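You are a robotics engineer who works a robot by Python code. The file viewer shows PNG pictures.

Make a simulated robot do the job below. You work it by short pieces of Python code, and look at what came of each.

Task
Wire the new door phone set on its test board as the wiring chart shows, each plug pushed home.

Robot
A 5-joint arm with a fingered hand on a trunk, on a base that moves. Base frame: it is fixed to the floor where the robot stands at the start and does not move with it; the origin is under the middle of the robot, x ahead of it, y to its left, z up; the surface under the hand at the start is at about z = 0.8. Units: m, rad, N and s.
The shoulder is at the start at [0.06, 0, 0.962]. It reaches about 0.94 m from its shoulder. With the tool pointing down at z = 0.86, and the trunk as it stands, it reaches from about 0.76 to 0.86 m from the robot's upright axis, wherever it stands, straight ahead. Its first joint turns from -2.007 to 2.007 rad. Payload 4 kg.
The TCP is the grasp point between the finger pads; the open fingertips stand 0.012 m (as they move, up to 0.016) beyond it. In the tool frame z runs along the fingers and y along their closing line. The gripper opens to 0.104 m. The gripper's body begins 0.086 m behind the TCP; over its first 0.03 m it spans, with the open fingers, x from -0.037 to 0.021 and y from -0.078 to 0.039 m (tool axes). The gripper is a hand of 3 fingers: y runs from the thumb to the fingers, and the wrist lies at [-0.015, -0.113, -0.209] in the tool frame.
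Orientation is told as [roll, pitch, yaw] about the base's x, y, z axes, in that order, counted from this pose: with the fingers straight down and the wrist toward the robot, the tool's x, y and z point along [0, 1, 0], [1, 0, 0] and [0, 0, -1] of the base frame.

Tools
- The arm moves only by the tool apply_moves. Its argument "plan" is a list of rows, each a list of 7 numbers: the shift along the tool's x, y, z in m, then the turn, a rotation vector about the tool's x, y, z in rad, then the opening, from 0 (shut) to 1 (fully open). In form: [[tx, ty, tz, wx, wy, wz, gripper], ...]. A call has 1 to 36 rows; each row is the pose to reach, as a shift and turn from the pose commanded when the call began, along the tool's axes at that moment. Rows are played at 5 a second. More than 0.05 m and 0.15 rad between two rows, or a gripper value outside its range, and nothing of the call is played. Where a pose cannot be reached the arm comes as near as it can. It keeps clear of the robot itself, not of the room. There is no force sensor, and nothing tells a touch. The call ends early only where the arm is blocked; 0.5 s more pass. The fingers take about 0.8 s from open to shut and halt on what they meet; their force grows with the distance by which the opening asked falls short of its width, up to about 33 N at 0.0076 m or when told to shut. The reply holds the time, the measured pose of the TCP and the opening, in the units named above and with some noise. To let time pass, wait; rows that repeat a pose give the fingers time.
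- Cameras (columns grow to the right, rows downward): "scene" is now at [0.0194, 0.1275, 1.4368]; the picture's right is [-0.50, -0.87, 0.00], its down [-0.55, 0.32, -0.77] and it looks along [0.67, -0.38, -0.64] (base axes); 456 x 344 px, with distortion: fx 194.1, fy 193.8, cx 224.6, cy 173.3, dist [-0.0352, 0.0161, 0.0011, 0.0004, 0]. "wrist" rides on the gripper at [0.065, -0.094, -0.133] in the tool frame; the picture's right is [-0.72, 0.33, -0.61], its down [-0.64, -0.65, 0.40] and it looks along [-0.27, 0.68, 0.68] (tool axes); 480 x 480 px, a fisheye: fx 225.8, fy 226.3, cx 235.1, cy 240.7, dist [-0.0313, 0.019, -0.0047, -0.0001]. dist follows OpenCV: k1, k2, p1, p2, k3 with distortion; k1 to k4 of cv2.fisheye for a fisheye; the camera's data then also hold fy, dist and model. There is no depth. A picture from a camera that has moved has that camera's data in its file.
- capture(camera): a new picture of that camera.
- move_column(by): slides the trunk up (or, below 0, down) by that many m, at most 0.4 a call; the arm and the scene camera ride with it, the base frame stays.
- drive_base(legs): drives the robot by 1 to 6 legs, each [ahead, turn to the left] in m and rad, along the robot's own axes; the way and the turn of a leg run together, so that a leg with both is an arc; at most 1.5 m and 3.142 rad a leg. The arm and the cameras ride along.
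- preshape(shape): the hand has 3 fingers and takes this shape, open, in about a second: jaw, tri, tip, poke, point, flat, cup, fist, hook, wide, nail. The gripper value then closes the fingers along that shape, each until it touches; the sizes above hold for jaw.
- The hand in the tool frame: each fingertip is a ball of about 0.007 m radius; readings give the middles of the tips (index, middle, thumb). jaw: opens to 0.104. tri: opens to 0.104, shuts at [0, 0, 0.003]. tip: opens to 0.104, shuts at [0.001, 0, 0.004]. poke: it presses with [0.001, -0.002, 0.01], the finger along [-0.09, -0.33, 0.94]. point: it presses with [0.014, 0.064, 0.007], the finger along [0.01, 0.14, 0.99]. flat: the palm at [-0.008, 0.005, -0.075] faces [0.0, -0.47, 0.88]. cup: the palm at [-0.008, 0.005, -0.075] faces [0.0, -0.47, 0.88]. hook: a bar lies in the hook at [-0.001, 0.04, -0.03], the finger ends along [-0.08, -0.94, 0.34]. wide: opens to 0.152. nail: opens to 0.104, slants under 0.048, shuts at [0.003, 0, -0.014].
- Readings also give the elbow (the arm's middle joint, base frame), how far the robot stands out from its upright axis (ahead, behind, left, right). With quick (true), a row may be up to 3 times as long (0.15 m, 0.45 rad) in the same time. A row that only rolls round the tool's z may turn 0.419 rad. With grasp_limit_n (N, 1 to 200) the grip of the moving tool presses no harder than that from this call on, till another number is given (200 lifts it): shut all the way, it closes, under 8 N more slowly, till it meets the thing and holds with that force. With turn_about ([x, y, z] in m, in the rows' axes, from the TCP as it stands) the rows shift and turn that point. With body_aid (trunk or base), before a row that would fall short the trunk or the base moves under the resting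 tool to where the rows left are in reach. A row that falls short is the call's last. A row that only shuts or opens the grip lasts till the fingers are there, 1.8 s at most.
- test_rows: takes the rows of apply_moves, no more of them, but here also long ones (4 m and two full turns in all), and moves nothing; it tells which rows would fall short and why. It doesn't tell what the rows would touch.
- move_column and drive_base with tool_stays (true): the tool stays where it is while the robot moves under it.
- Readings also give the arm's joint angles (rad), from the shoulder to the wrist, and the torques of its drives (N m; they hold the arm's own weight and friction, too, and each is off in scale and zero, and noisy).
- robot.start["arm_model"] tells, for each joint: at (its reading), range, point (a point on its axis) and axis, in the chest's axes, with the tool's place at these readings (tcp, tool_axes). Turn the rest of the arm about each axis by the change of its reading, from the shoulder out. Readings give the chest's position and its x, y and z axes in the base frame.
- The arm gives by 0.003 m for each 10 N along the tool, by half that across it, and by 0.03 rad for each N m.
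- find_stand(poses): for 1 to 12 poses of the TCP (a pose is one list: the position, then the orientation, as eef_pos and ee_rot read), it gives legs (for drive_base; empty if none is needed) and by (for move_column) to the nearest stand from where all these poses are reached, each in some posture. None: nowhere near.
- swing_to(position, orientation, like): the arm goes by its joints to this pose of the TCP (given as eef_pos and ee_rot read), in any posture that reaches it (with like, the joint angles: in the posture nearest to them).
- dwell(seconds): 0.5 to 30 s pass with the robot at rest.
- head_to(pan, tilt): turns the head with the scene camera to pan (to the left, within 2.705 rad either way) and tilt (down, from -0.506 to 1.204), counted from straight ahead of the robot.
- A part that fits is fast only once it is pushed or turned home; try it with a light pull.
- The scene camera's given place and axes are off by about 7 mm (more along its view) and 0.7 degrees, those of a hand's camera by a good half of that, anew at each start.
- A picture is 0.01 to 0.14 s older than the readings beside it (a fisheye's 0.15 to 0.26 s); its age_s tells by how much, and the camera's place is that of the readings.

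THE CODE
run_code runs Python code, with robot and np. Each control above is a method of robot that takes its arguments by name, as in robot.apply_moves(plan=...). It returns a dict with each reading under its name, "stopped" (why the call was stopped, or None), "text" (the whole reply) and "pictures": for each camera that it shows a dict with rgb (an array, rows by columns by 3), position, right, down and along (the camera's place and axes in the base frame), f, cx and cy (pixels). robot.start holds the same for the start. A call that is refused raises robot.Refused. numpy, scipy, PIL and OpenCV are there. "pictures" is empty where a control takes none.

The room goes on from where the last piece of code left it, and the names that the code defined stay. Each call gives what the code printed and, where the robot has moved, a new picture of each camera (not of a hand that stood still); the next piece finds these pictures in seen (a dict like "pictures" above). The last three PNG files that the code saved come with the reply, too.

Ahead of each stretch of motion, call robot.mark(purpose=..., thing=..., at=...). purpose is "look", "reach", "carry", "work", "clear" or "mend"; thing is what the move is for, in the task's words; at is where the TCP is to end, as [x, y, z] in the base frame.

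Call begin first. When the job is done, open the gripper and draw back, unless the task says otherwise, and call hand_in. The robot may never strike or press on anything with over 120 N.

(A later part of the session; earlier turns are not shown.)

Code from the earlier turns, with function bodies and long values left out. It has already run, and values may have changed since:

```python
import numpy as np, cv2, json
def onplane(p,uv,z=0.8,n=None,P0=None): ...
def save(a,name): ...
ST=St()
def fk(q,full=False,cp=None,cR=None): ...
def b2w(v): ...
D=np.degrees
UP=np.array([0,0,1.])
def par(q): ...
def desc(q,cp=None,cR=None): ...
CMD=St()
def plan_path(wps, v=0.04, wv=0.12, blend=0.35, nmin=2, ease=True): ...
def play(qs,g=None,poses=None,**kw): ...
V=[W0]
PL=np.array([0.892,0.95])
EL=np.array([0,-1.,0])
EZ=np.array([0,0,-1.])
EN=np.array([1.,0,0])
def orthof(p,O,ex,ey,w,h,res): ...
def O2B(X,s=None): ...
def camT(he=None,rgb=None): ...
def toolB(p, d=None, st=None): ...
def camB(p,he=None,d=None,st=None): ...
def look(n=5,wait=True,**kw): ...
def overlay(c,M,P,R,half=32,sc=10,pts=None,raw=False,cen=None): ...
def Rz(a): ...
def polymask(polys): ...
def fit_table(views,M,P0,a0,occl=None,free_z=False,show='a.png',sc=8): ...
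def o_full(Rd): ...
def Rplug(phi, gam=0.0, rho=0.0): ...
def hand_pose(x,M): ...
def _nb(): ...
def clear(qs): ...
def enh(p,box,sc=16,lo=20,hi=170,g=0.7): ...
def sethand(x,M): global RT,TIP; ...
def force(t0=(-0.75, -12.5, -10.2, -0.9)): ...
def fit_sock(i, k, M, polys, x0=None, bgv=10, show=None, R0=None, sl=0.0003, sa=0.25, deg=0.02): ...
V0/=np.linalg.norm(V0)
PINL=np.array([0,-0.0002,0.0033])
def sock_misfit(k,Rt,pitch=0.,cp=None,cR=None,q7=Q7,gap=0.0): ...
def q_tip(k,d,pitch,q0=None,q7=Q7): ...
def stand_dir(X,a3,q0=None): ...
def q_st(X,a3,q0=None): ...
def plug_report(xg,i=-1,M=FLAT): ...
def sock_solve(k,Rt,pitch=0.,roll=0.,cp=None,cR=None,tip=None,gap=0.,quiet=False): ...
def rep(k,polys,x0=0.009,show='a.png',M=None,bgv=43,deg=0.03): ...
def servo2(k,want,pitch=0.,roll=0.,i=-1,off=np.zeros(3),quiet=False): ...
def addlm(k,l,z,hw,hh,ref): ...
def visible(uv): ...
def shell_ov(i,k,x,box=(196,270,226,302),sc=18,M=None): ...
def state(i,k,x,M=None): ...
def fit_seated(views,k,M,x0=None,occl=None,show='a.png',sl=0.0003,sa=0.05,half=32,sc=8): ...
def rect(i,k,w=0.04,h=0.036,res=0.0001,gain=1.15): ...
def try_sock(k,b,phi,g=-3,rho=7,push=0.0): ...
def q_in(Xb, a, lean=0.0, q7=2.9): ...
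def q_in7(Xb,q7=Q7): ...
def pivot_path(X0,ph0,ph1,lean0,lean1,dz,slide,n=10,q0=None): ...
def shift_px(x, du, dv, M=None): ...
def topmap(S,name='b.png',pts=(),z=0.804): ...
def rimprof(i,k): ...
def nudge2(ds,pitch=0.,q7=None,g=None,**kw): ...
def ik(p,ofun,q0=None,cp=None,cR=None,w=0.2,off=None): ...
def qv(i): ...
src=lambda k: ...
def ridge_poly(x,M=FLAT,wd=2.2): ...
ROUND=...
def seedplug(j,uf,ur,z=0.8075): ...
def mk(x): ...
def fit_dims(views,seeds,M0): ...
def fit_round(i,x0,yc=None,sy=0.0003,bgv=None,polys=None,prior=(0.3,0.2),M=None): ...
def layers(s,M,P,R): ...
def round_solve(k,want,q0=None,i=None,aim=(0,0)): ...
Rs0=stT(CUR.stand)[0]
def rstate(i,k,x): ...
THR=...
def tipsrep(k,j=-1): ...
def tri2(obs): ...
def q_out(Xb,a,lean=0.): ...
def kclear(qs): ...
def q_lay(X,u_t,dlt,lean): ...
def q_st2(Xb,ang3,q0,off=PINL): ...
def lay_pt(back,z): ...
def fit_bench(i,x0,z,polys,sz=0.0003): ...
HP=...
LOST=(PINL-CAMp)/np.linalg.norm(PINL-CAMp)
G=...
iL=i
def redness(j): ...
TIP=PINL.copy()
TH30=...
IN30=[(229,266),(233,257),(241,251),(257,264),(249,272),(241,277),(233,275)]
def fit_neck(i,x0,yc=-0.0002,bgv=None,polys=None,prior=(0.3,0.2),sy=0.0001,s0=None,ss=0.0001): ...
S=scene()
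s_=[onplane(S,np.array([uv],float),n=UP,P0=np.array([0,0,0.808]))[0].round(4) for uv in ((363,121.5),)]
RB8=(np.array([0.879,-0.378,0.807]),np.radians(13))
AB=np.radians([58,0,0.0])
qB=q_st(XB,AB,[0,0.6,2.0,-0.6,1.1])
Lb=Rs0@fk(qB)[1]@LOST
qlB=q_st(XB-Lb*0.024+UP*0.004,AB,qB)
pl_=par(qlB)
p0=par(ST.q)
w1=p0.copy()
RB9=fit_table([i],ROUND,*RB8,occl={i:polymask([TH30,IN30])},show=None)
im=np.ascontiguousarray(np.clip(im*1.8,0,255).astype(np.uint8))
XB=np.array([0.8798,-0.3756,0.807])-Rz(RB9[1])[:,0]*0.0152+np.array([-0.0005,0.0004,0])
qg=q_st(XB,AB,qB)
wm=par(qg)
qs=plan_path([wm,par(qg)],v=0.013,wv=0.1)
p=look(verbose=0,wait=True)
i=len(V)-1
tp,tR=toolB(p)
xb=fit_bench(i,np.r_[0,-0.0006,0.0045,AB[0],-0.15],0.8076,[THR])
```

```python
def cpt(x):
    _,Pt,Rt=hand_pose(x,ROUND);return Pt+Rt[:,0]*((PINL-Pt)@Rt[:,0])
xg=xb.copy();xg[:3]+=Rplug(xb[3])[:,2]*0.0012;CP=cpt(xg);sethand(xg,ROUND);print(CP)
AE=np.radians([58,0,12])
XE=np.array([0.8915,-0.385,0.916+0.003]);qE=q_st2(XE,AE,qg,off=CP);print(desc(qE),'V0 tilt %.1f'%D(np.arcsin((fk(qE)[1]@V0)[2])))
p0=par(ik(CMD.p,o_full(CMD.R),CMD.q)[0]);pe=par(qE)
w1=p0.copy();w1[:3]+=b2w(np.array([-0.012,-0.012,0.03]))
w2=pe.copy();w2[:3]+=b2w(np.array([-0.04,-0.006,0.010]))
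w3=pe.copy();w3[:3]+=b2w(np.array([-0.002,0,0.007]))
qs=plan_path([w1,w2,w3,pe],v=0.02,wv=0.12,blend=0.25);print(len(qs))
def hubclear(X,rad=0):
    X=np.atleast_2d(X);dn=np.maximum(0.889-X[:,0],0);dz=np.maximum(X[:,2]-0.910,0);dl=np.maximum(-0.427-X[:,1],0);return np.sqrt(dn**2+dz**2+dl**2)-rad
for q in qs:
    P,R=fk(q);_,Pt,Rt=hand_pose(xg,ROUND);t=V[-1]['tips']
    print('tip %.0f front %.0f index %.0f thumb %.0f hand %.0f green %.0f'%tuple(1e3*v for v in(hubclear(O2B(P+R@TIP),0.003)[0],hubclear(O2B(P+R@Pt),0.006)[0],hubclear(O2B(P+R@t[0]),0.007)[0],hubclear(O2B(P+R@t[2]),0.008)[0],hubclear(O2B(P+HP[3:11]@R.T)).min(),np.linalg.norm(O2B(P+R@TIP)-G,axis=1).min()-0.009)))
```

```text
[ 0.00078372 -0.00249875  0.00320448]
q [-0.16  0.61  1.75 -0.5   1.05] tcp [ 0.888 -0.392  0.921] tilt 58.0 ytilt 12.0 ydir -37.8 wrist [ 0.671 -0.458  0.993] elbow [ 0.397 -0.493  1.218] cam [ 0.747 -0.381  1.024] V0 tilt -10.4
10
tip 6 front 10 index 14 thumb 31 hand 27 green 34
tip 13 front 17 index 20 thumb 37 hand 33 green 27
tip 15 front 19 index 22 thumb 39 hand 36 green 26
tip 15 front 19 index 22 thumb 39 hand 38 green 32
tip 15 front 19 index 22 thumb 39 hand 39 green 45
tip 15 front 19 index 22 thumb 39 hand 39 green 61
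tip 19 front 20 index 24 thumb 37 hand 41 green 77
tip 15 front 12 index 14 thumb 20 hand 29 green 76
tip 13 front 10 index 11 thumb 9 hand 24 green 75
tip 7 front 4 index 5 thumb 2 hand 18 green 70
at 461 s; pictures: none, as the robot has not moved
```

```python
robot.mark(purpose='work',thing='second red plug: centre it in the pinch on the hub\'s top edge',at=list(map(float,fk(qE)[0])))
r=play(qs,0.0)
p=look(verbose=1);i=len(V)-1;print(ST.r['fingertips'],ST.r['joint torques']);TE=np.array(ST.r['joint torques'])[[0,1,3,5]]
t=p['tips'];ym=0.5*(t[0][1]+t[2][1])
x_=fit_round(i,xg,yc=ym,sy=0.0001,polys=[[(x,y+2) for x,y in THR]]);plug_report(x_,M=ROUND)
tp,tR=toolB(p);print('axis at pinch',(tp+tR@cpt(x_)).round(4),'index',(tp+tR@t[0]).round(4),'thumb',(tp+tR@t[2]).round(4),'lag',((O2B(p['cp'])-tp)*1e3).round(1))
save(overlay(camT(rgb=p['rgb']*1.3),*hand_pose(x_,ROUND),raw=True,half=36,sc=9),'a.png')
```

```text
t 463.6 tcp(b) [ 0.8876 -0.3917  0.921 ]  meas-cmd mm [-0.9 -0.   0.5] mrad [0. 2. 2.] w 0.0121 chest z 0.9618
he [-2.8 -1.4  2.9 -1.3  5.1  2.8  0.9  1.9  2.8  0. ] +- [0.2 0.1 0.4 0.4 0.4 0.5] planes [0.8887 0.9471] [0.5 0.5] sock z 0.8501 stand 1 [ 0.7  0.6 11.7]
 v 178 7 rms 0.06 d [-0.  -0.3  0.4 -1.1  0.4  0.1]
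[[0.0012, 0.01, 0.0044], [-0.0089, -0.003, -0.0546], [0.0013, -0.0141, 0.002]] [-0.94, -11.58, 0.42, -10.37, 0.1, -1.14, 0.01]
v 178 grip mm [ 1.  -2.1  6.1] phi 56.9 gam -7.7 rms 0.32 tip px [201.53 284.4 ] pinch in plug [-17.6  -2.2   0.7]
plug front [ 0.9031 -0.3725  0.9188] dir 45.7 pitch 2.7 roll -11.6 pinch [ 0.8922 -0.3865  0.9192] pinch in plug [-17.6  -2.2   0.7]
axis at pinch [ 0.8908 -0.3851  0.918 ] index [ 0.9011 -0.3912  0.9217] thumb [ 0.8808 -0.3785  0.9181] lag [ 1.  -0.2 -0.4]
at 464 s; pictures: scene, wrist, a.png
```

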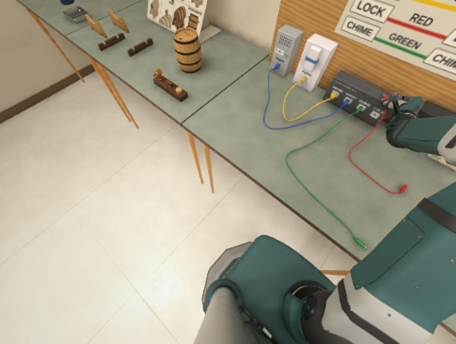

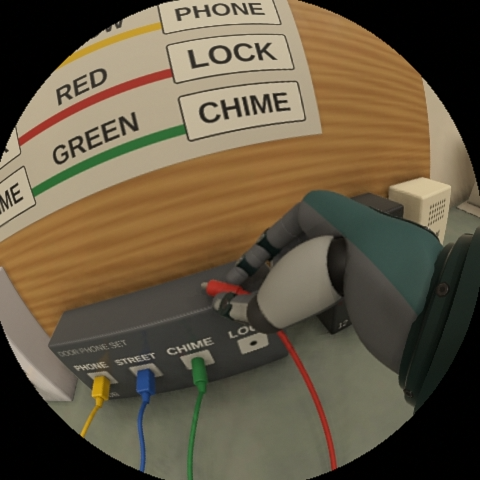

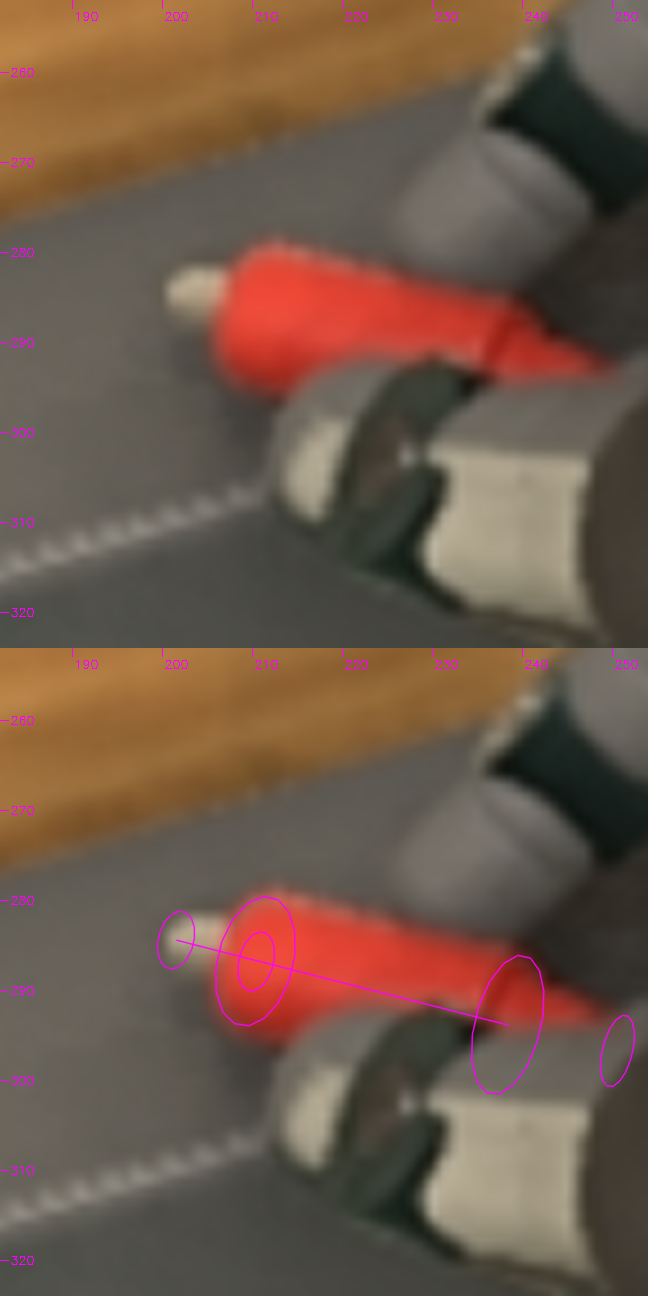

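```python
qs=[q_st2(XE+np.array([0.0003,0,dz]),np.radians([ph,0,12]),qE,off=CP) for dz,ph in ((-0.002,58),(-0.0045,56),(-0.0062,55),(-0.007,58))]
r=play(qs,0.0,grasp_limit_n=2.5)
p=look(verbose=0);i=len(V)-1;print(ST.r['fingertips'],ST.r['joint torques'],force(TE))
def edge_rep(i,x0):
    p=V[i];t=p['tips'];ym=0.5*(t[0][1]+t[2][1])
    x_=fit_round(i,x0,yc=ym,sy=0.0001,polys=[[(x,y+1.5) for x,y in THR]]);plug_report(x_,i,M=ROUND)
    tp,tR=toolB(p);w=Rplug(*x_[3:6])[:,2]
    print('axis at pinch',(tp+tR@cpt(x_)).round(4),'index',(tp+tR@t[0]).round(4),'thumb',(tp+tR@t[2]).round(4),'offset %.1f'%((0.5*(t[0]+t[2])-cpt(x_))@w*1e3),'lag',((O2B(p['cp'])-tp)*1e3).round(1))
    return x_
xg=edge_rep(i,x_)
save(np.hstack([overlay(camT(rgb=V[j]['rgb']*1.5),*hand_pose(x,ROUND),raw=True,half=32,sc=10,cen=(222,288)) for j,x in((i-1,x_),(i,xg))]),'a.png')
```

```text
t 465.3 tcp(b) [ 0.889  -0.391   0.9169]  meas-cmd mm [0.2 0.6 3.4] mrad [-1. -2.  3.] w 0.0087 chest z 0.9619
[[0.0009, 0.0109, 0.0037], [-0.0088, -0.0032, -0.0539], [0.0012, -0.0143, 0.0023]] [-1.15, -8.3, 0.21, -6.18, 0.05, 0.21, -0.12] [-7.1 -1.  -3.8]
v 179 grip mm [ 3.7 -1.7  4.1] phi 59.2 gam -4.4 rms 0.34 tip px [200.07 283.57] pinch in plug [-17.4  -1.7  -2.7]
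plug front [ 0.9032 -0.3711  0.9179] dir 48.5 pitch -0.2 roll -12.3 pinch [ 0.8933 -0.3857  0.9157] pinch in plug [-17.4  -1.7  -2.7]
axis at pinch [ 0.8916 -0.3842  0.918 ] index [ 0.9024 -0.3915  0.9186] thumb [ 0.8819 -0.3774  0.9142] offset -1.7 lag [ 0.2 -1.  -3.9]
at 466 s; pictures: scene, wrist, a.png
```

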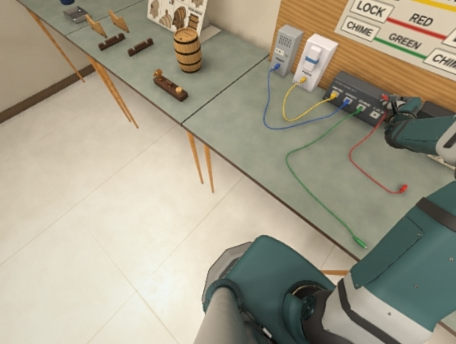

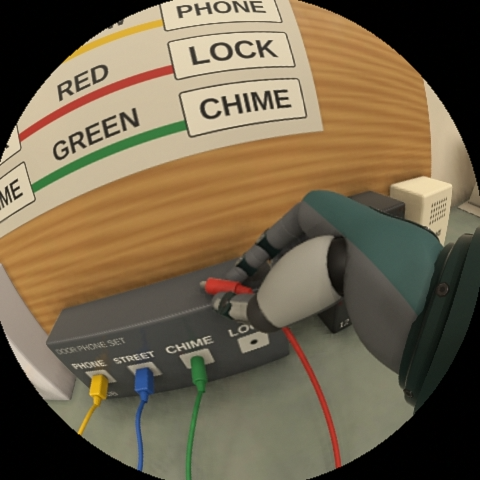

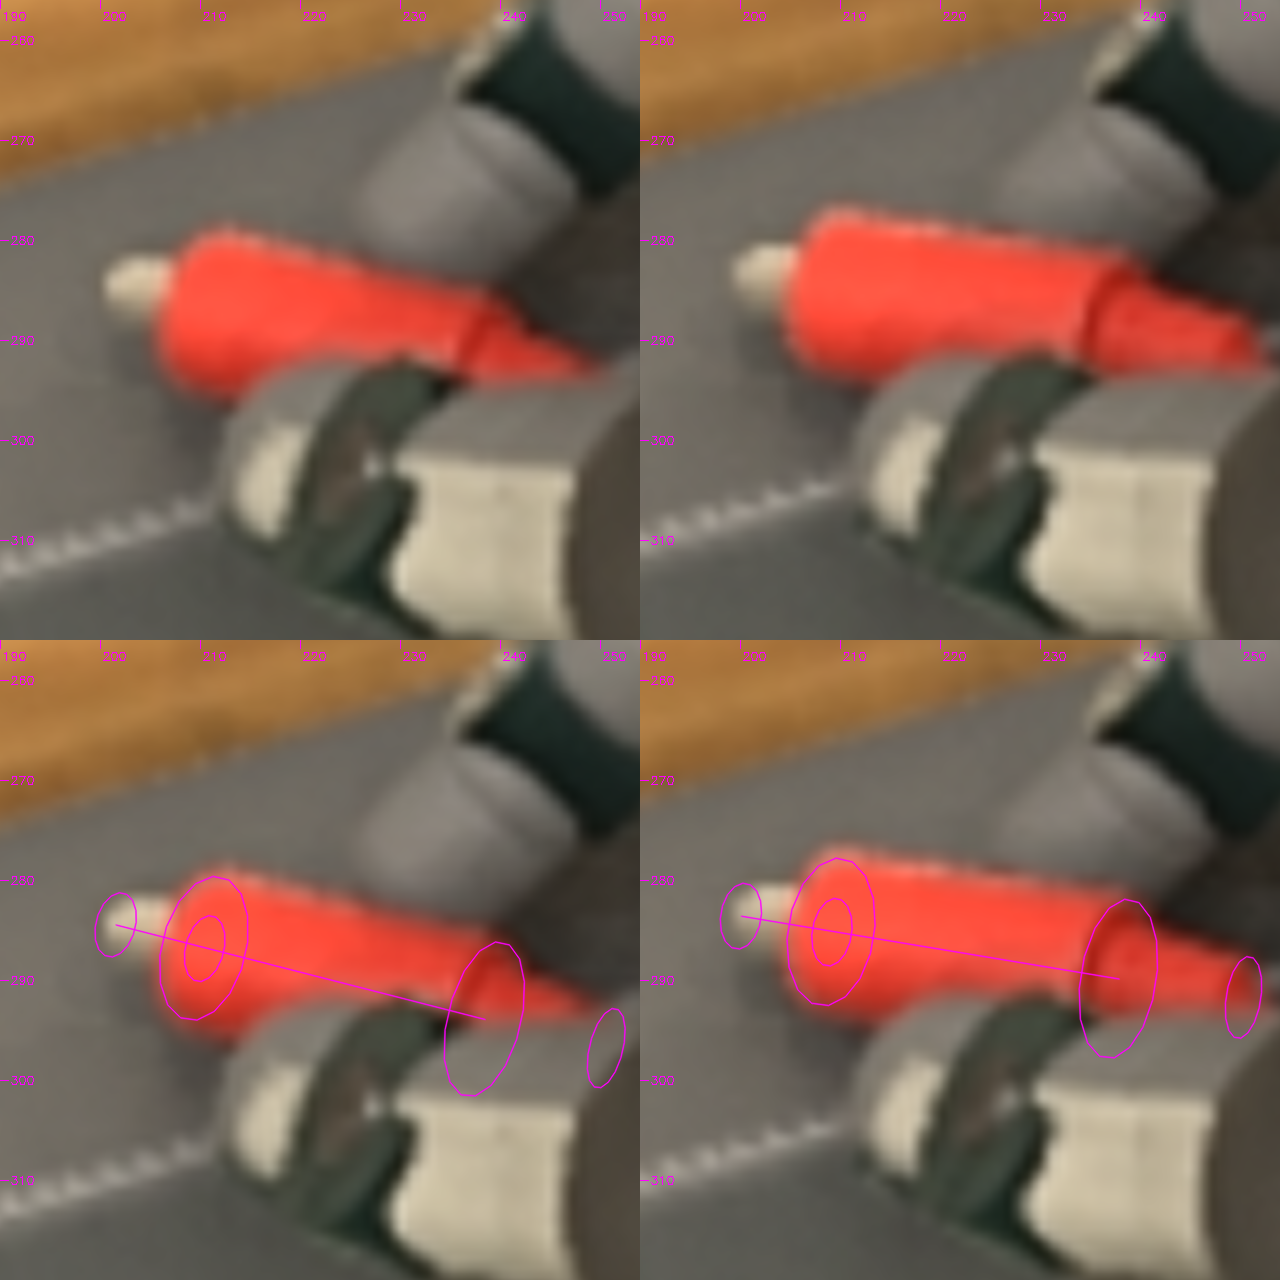

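```python
for j in (134,135,137):
    t=V[j]['tips'];ym=0.5*(t[0][1]+t[2][1])
    x_=fit_round(j,np.r_[0.002,0,0.006,np.radians(62),0.08],yc=ym,sy=0.0001,polys=[[(x+1,y-2) for x,y in THR]],bgv=127);w=Rplug(*x_[3:6])[:,2]
    print(j,'offset %.1f'%((0.5*(t[0]+t[2])-cpt(x_))@w*1e3));tipsrep('hC',j)
save(np.hstack([enh(V[j],(200,260,256,316),sc=6,lo=0,hi=170) for j in (134,159,178,179)]),'a.png')
```

```text
v 134 grip mm [4.3 0.1 7.1] phi 66.7 gam -0.0 rms 0.40 tip px [199.38 286.55] pinch in plug [-20.2   0.3  -2.4]
134 offset -1.8
PINL [-22.8   3.   -0.3] index [-22.3  -0.4 -10.3] thumb [-22.1   5.2   9.2] line left of axis 2.4 lag [-0.8 -0.4 -0.3]
v 135 grip mm [2.3 0.9 6.7] phi 67.4 gam 3.6 rms 0.47 tip px [201.24 288.68] pinch in plug [-19.    1.3  -0.8]
135 offset -1.7
PINL [-17.    1.8  -1.8] index [-16.5  -1.7 -11.7] thumb [-18.8   6.3   5.7] line left of axis 3.3 lag [ 5.4 -0.1  1.4]
v 137 grip mm [3.1 1.1 6.2] phi 66.0 gam 3.7 rms 0.47 tip px [200.59 287.38] pinch in plug [-18.8   1.5  -1.6]
137 offset -1.9
PINL [-17.5   2.8  -0.7] index [-17.1  -0.4 -11.5] thumb [-18.9   6.    7.6] line left of axis 3.3 lag [-3.  -0.8  0.7]
at 466 s; pictures: a.png
```

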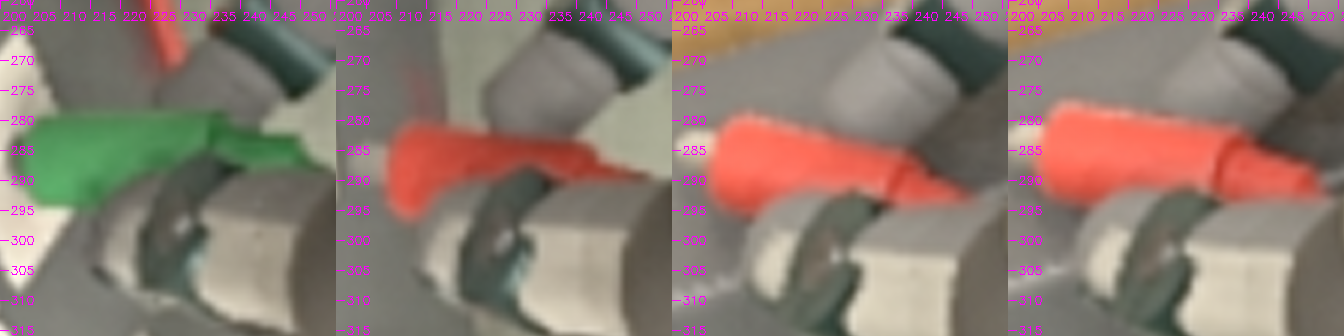

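```python
q_hold=qs[-1]
qs=[q_st2(XE+np.array([dn,0,dz]),AE,qE,off=CP) for dn,dz in ((0.0003,-0.0065),(0.0003,-0.0055),(0.0003,-0.004),(0,0.0),(-0.004,0.004))]
r=play(qs,0.0,grasp_limit_n=14)
p=look(verbose=0);i=len(V)-1;print(ST.r['fingertips'],ST.r['joint torques'])
x_=edge_rep(i,xg)
save(np.hstack([overlay(camT(rgb=V[j]['rgb']*1.5),*hand_pose(x,ROUND),raw=True,half=32,sc=10,cen=(222,288)) for j,x in((i-1,xg),(i,x_))]),'a.png')
```

```text
t 467.3 tcp(b) [ 0.8827 -0.3914  0.9238]  meas-cmd mm [-1.8  0.1 -0.7] mrad [-5.  1.  3.] w 0.0104 chest z 0.9618
[[0.001, 0.0101, 0.0037], [-0.0082, -0.0022, -0.0583], [0.0003, -0.014, 0.0022]] [-1.15, -11.49, 0.04, -10.28, 0.1, -1.14, 0.11]
v 180 grip mm [ 2.9 -1.9  4.4] phi 57.9 gam 0.9 rms 0.36 tip px [199.03 286.13] pinch in plug [-17.5  -1.7  -1.8]
plug front [ 0.8966 -0.3715  0.9231] dir 54.0 pitch -0.4 roll -12.0 pinch [ 0.888  -0.3869  0.9217] pinch in plug [-17.5  -1.7  -1.8]
axis at pinch [ 0.8863 -0.3856  0.9232] index [ 0.8965 -0.3921  0.9245] thumb [ 0.8766 -0.3793  0.9197] offset -1.1 lag [1.2 0.1 1. ]
at 468 s; pictures: scene, wrist, a.png
```

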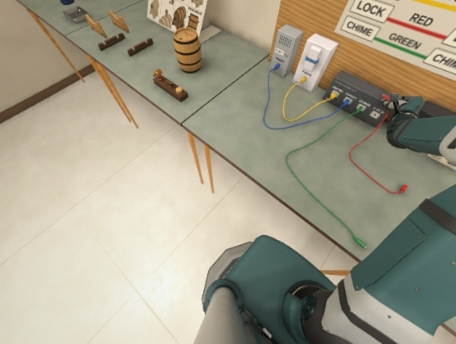

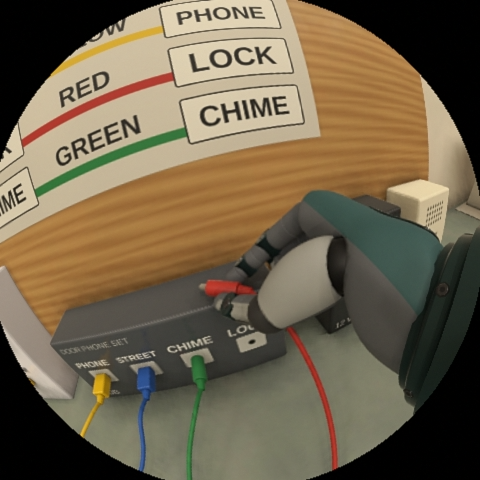

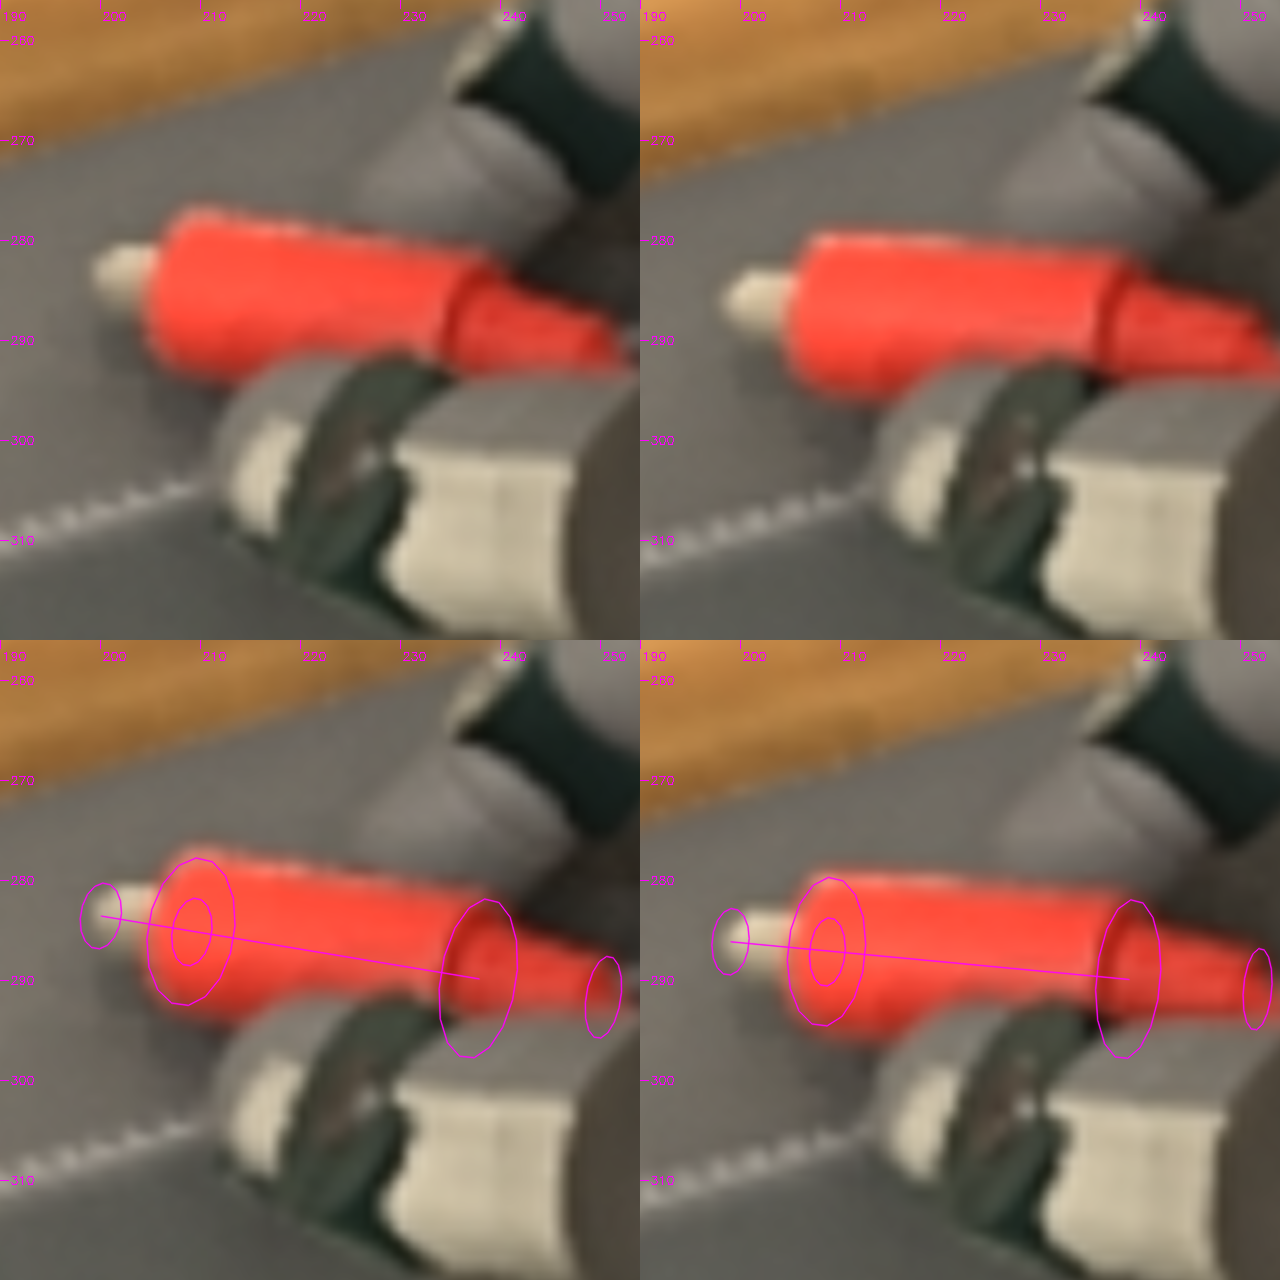

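```python
xg=x_.copy();sethand(xg,ROUND)
qe=round_solve('hL',-EN*0.010+np.array([0,-0.0003,0.0008]));pe=par(qe);p0=par(ik(CMD.p,o_full(CMD.R),CMD.q)[0]);print(desc(qe))
w1=p0.copy();w1[:3]+=b2w(np.array([-0.045,-0.006,0.0]));w1[4]+=0.35;w1[3]+=0.08
w2=pe.copy();w2[:3]+=b2w(np.array([-0.01,0.0,0.012]));w2[4]-=0.2
qs=plan_path([w1,w2,pe],v=0.018,wv=0.13,blend=0.3);print(len(qs));clear(qs)
tips=np.array([O2B(fk(q)[0]+fk(q)[1]@TIP) for q in qs]);hc=hubclear(tips,0.003);print('tip to hub',(hc*1e3).round(0),'tip to green',(np.linalg.norm(tips[:,None]-G,axis=2).min(1)*1e3).round(0))
assert hc.min()>0.006
robot.mark(purpose='carry',thing='second red plug to hub LOCK',at=list(map(float,fk(qe)[0])))
r=play(qs,0.0)
p=look(verbose=1);i=len(V)-1;print(ST.r['fingertips']);iL3=i
T0=np.array(ST.r['joint torques'])[[0,1,3,5]];print('T0',T0)
THC=[(x,y+1.8) for x,y in THR]
x_=fit_round(i,xg,yc=-0.0018,sy=0.0001,bgv=iL,polys=[THC])
d,L=rstate(i,'hL',x_);tipsrep('hL')
save(overlay(camT(rgb=p['rgb']*1.5),*hand_pose(x_,ROUND),raw=True,cen=(215,287),half=36,sc=9),'a.png')
```

```text
q [-0.21   0.594  1.768  0.033  2.604] e 0.0000 over bench 16
q [-0.21  0.59  1.77  0.03  2.6 ] tcp [ 0.846 -0.395  0.849] tilt 55.9 ytilt -65.2 ydir -92.9 wrist [ 0.662 -0.434  0.996] elbow [ 0.391 -0.482  1.222] cam [ 0.769 -0.469  0.988]
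15
over bench mm [117. 118. 116. 107.  97.  87.  78.  68.  60.  52.  43.  34.  26.  19.
  16.] to face mm [-13.   2.  17.  23.  27.  30.  31.  34.  36.  38.  39.  39.  37.  33.
  30.]
tip to hub [12. 15. 23. 25. 24. 22. 21. 20. 20. 19. 18. 17. 14. 10.  7.] tip to green [81. 84. 86. 84. 80. 75. 71. 66. 62. 58. 56. 54. 54. 56. 57.]
t 471.1 tcp(b) [ 0.8457 -0.3946  0.8498]  meas-cmd mm [-0.5  0.9  0.6] mrad [2. 1. 0.] w 0.0102 chest z 0.9618
he [-2.9 -1.4  2.9 -1.5  5.2  2.8  0.9  1.9  3.  -0. ] +- [0.2 0.1 0.3 0.4 0.4 0.5] planes [0.8887 0.9472] [0.5 0.5] sock z 0.8500 stand 1 [ 0.6  0.6 11.6]
 v 181 5 rms 0.11 d [ 0.   0.4 -0.2 -1.5  0.7 -2.4]
[[0.001, 0.0101, 0.0037], [-0.0082, -0.0022, -0.0583], [0.0011, -0.013, 0.0015]]
T0 [ -0.85 -11.3   -9.52  -0.82]
v 181 grip mm [ 3.1 -1.8  5.1] phi 60.4 gam -0.8 rms 0.56 tip px [199.37 286.16] pinch in plug [-18.1  -1.6  -1.8]
tip-hole [-9.31  1.06 -0.42] yaw 1.4 pitch up -2.7 off los [  7.29 -11.72] los [ 1.    0.67 -1.21] hole px [189.74 284.26] tip px [199.37 286.16] pinch-hole [-36.8   1.3  -1.4]
PINL [-36.8   1.3  -1.4] index [-36.1  -3.6 -10.5] thumb [-37.5   5.   11. ] line left of axis 0.5 lag [-0.  -0.7 -0.1]
at 472 s; pictures: scene, wrist, a.png
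```

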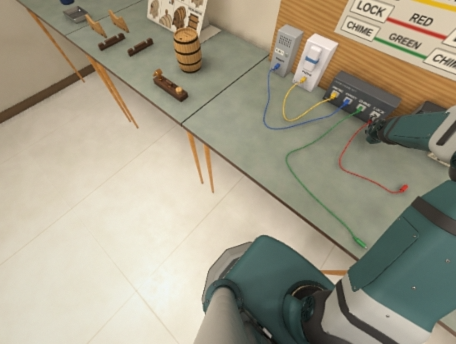

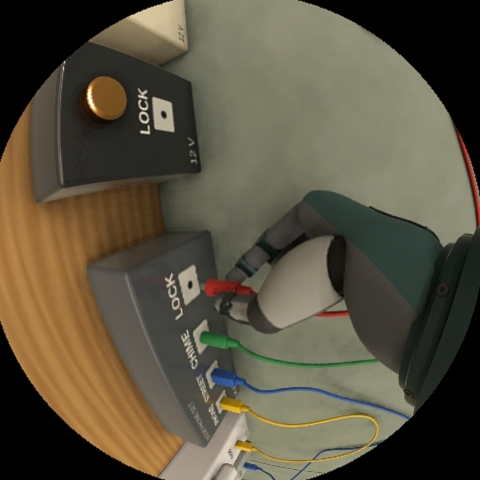

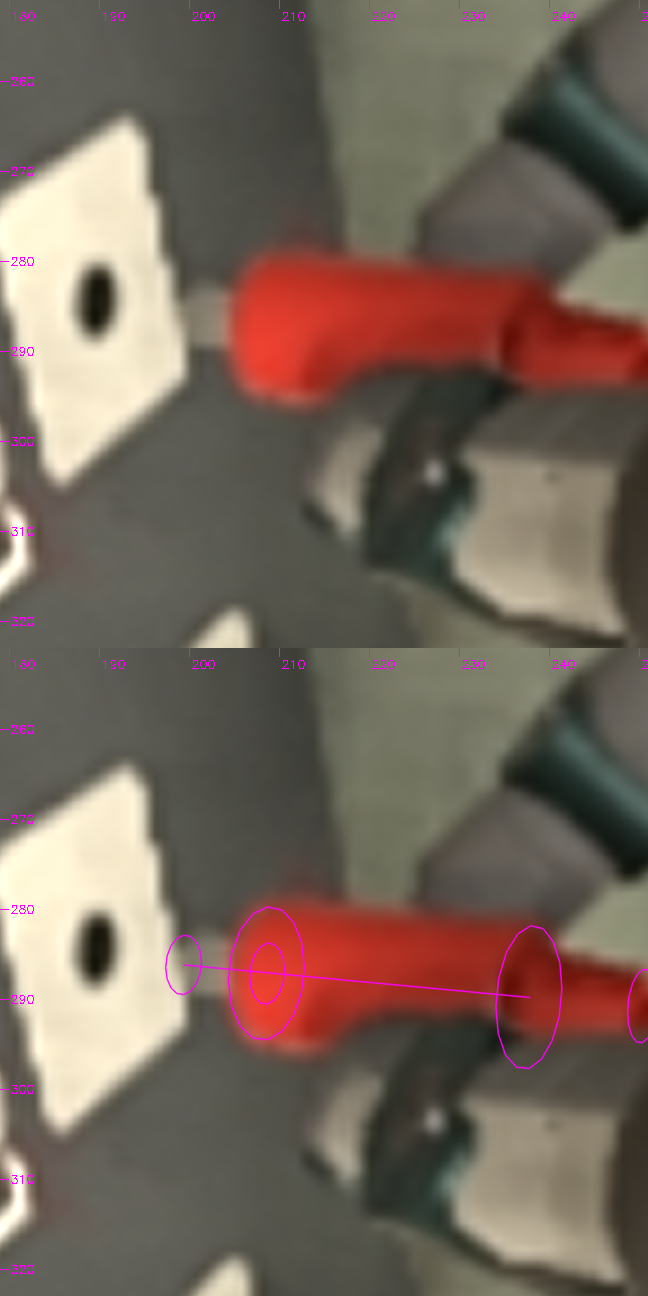

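```python
xg=0.6*xg+0.4*x_;d,L=rstate(i,'hL',xg)
robot.mark(purpose='work',thing='second red plug into hub LOCK',at=list(map(float,CMD.p+b2w(EN*0.019))))
r=nudge2(np.array([[3.2,-0.2,0],[6.4,-0.3,0],[8.3,-0.3,0],[8.8,-0.3,0]])*1e-3,g=0.0)
p=look(verbose=0);i=len(V)-1
d,L=rstate(i,'hL',xg);print(force(T0),ST.r['fingertips']);tipsrep('hL')
x_=fit_round(i,xg,yc=-0.0018,sy=0.0001,bgv=iL,polys=[THC],prior=(0.01,0.2));rstate(i,'hL',x_);sethand(xg,ROUND)
save(shell_ov(i,'hL',xg,box=(186,272,246,302),M=ROUND),'b.png')
```

```text
tip-hole [-9.71  0.62  0.37] yaw 0.5 pitch up -1.1 off los [  7.11 -11.4 ] los [ 1.    0.67 -1.21] hole px [189.74 284.26] tip px [199.16 286.14] pinch-hole [-36.8   1.3  -1.4]
t 472.7 tcp(b) [ 0.8554 -0.3947  0.8505]  meas-cmd mm [0.4 1.1 1.3] mrad [ 0. -1.  1.] w 0.0102 chest z 0.9618
tip-hole [-1.01  0.54  1.1 ] yaw 0.6 pitch up -1.1 off los [ 1.27 -0.23] los [ 1.    0.73 -1.32] hole px [198.72 284.87] tip px [199.16 286.14] pinch-hole [-28.1   1.2  -0.7]
[-0.2 -0.1  0. ] [[0.001, 0.0101, 0.0037], [-0.0082, -0.0022, -0.0583], [0.0011, -0.013, 0.0015]]
PINL [-28.1   1.2  -0.7] index [-27.4  -3.7  -9.8] thumb [-28.8   4.9  11.7] line left of axis 0.2 lag [ 0.1 -0.8 -0.8]
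v 182 grip mm [ 2.9 -1.8  4.9] phi 58.9 gam 0.6 rms 0.54 tip px [199.06 286.34] pinch in plug [-17.9  -1.6  -1.6]
tip-hole [-0.86  0.74  1.09] yaw 0.7 pitch up -0.7 off los [ 1.37 -0.05] los [ 1.    0.73 -1.32] hole px [198.72 284.87] tip px [199.06 286.34] pinch-hole [-28.1   1.2  -0.7]
at 473 s; pictures: scene, wrist, b.png
```

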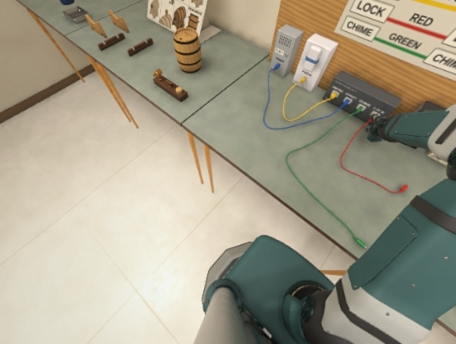

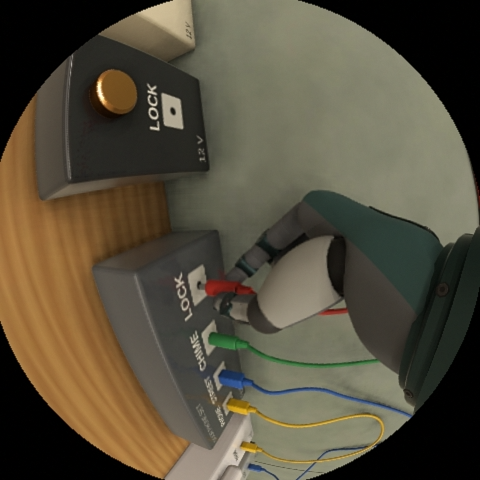

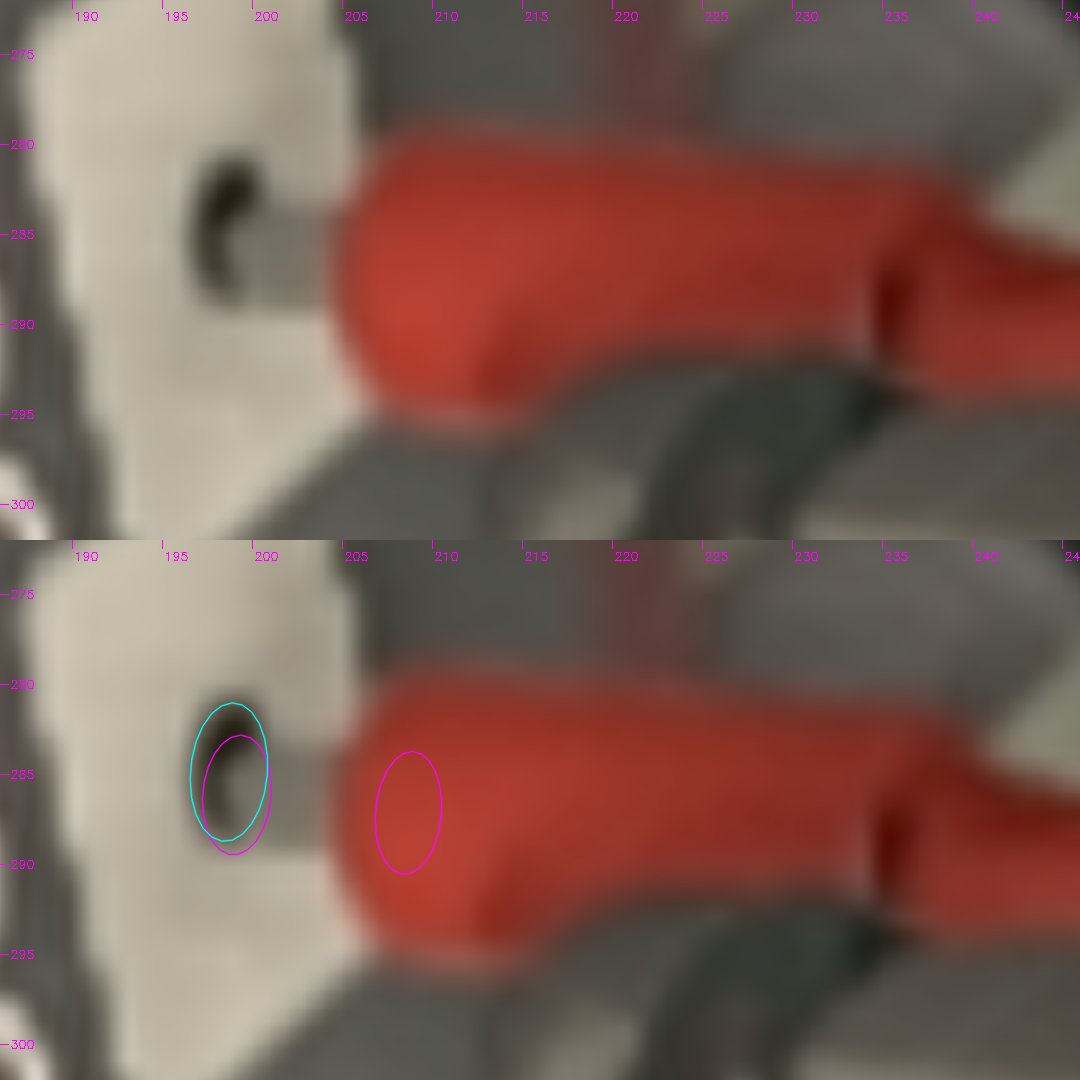

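```python
r=nudge2(np.array([[0.1,-0.6,-0.9],[1.0,-0.6,-0.9],[2.1,-0.5,-0.8],[3.2,-0.5,-0.7]])*1e-3,g=0.0)
p=look(verbose=0,free=False,wait=False);i=len(V)-1
d,L=rstate(i,'hL',xg);print(force(T0),ST.r['fingertips']);tipsrep('hL')
xk=fit_sock(i,'hL',ROUND,[THC],x0=[0.002,0,0,0,0,0],bgv=iL,show='a.png',sl=0.0004)
x_=fit_round(i,xg,yc=-0.0018,sy=0.0001,bgv=iL,polys=[THC],prior=(0.02,0.2))
```

```text
t 474.2 tcp(b) [ 0.8578 -0.3946  0.8487]  meas-cmd mm [-0.4  1.7  0.2] mrad [-2. -1.  6.] w 0.0103 chest z 0.9618
tip-hole [ 0.78 -0.12 -1.05] yaw 0.7 pitch up -1.3 off los [-0.7  -0.02] los [ 1.    0.76 -1.33] hole px [199.3  286.92] tip px [199.15 286.14] pinch-hole [-26.3   0.5  -2.7]
[ 2.1 -0.1 -0.4] [[0.001, 0.0101, 0.0037], [-0.0082, -0.0022, -0.0583], [0.0011, -0.013, 0.0015]]
PINL [-26.3   0.5  -2.7] index [-25.6  -4.4 -11.8] thumb [-27.    4.2   9.7] line left of axis 0.3 lag [ 1.5 -0.5  0.5]
v 183 depth 0.6 off l,z [-0.  0.] roll,pitch(+down),yaw [-0.1 -0.6  1. ] rms 0.55 pinch in plug [-16.8  -1.3  -1.6] pinch-hole [-25.5   1.1  -1.5]
v 183 grip mm [ 2.8 -1.8  5.1] phi 58.6 gam 1.8 rms 0.55 tip px [198.7  286.77] pinch in plug [-18.   -1.5  -1.5]
at 474 s; pictures: scene, wrist, a.png
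```

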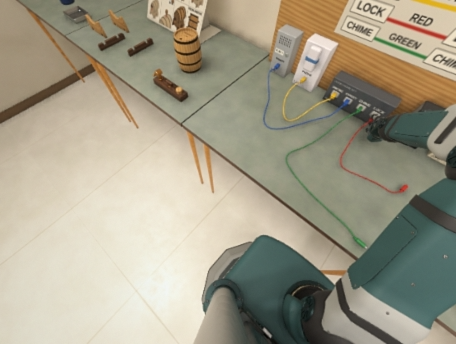

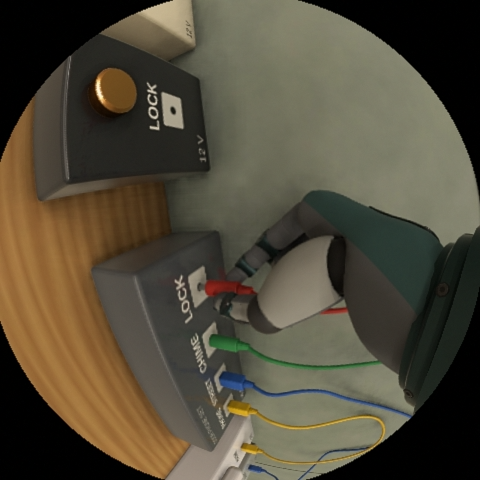

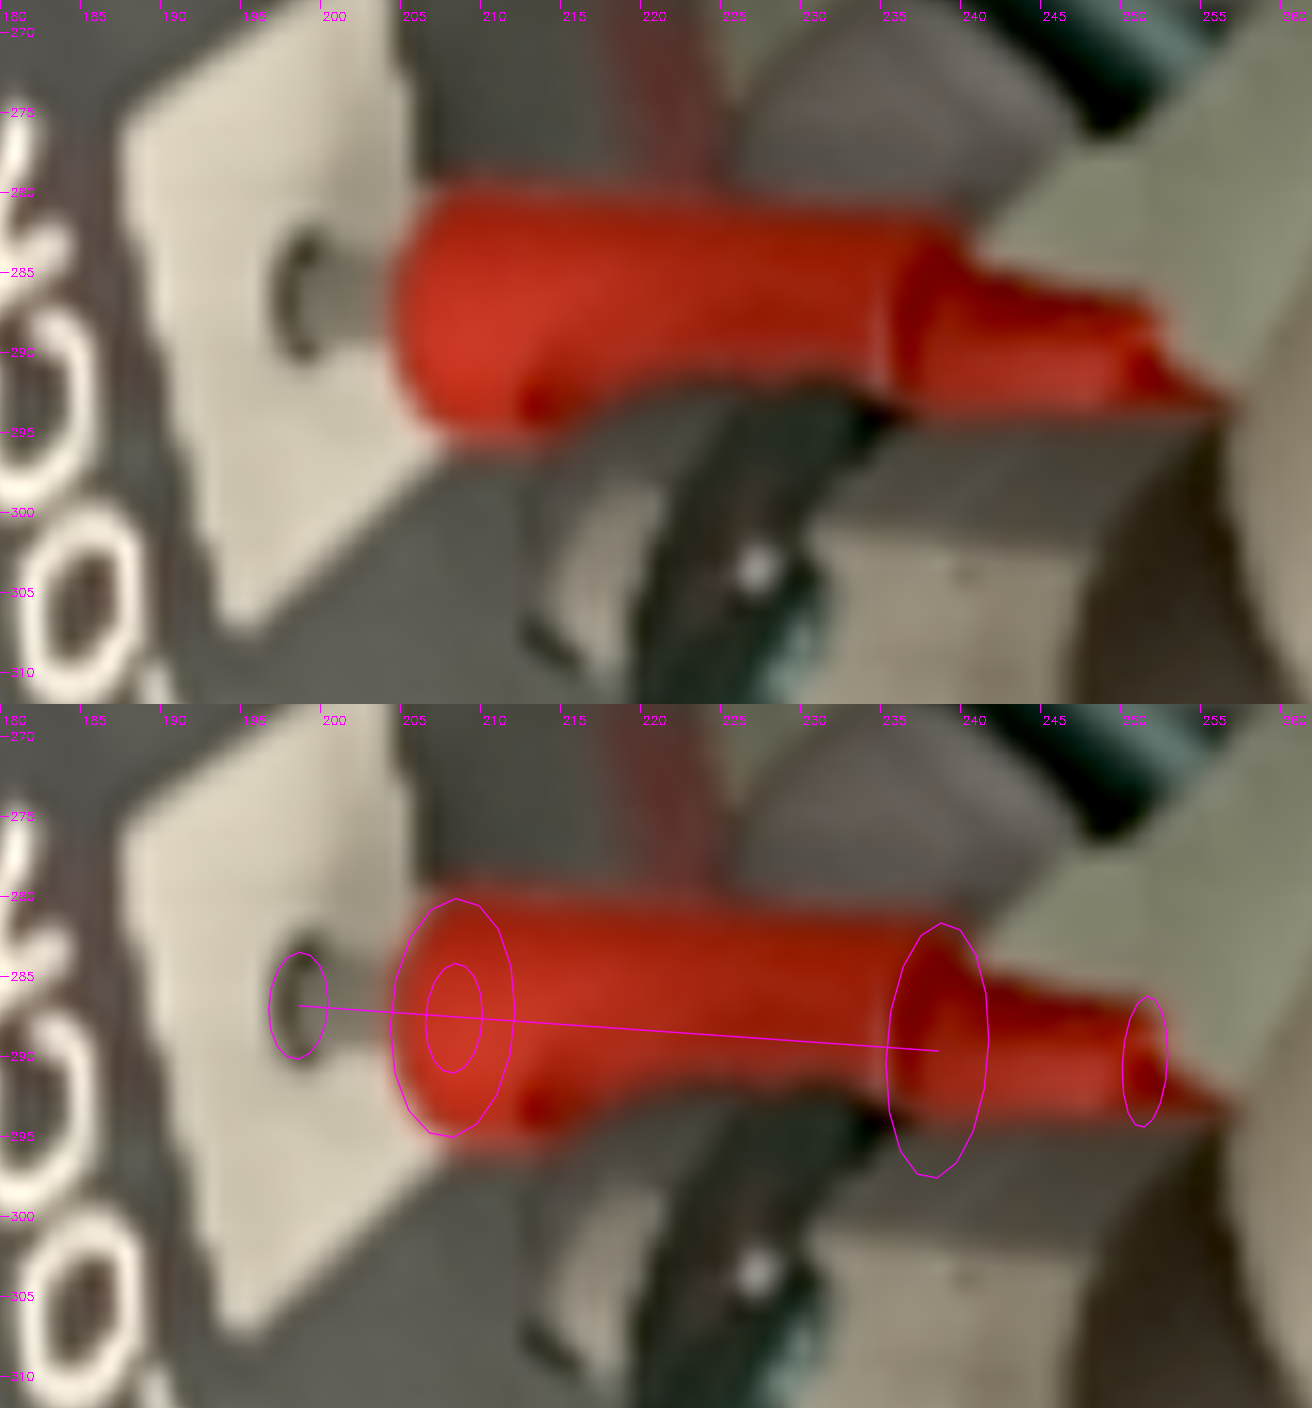

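```python
TIP=PINL.copy()
r=nudge2(np.array([[0.6,0.1,0.5],[2.2,0.1,0.7],[4.2,0.1,0.8],[6.2,0.1,0.8]])*1e-3,g=0.0,grasp_limit_n=22)
p=look(verbose=0,free=False,wait=False);i=len(V)-1
print(force(T0),ST.r['fingertips']);tipsrep('hL')
xk=fit_sock(i,'hL',ROUND,[THC],x0=[0.004,0,0,0,0,0],bgv=iL,show='a.png',sl=0.0001)
```

```text
t 475.3 tcp(b) [ 0.8609 -0.3957  0.8501]  meas-cmd mm [-3.5  0.5  0.8] mrad [-4.  1.  5.] w 0.0085 chest z 0.9618
[9.1 0.7 0.4] [[0.001, 0.0101, 0.0037], [-0.0082, -0.0022, -0.0583], [0.0002, -0.0131, 0.0014]]
PINL [-21.7  -0.2  -2.2] index [-21.   -5.1 -11.3] thumb [-22.9   4.1  10. ] line left of axis -0.2 lag [3.  0.3 0.8]
v 184 depth 4.1 off l,z [-0.1 -0. ] roll,pitch(+down),yaw [-0.1 -0.9  2.2] rms 0.56 pinch in plug [-15.6  -0.6  -1.3] pinch-hole [-20.8   0.4  -1. ]
at 475 s; pictures: scene, wrist, a.png
```

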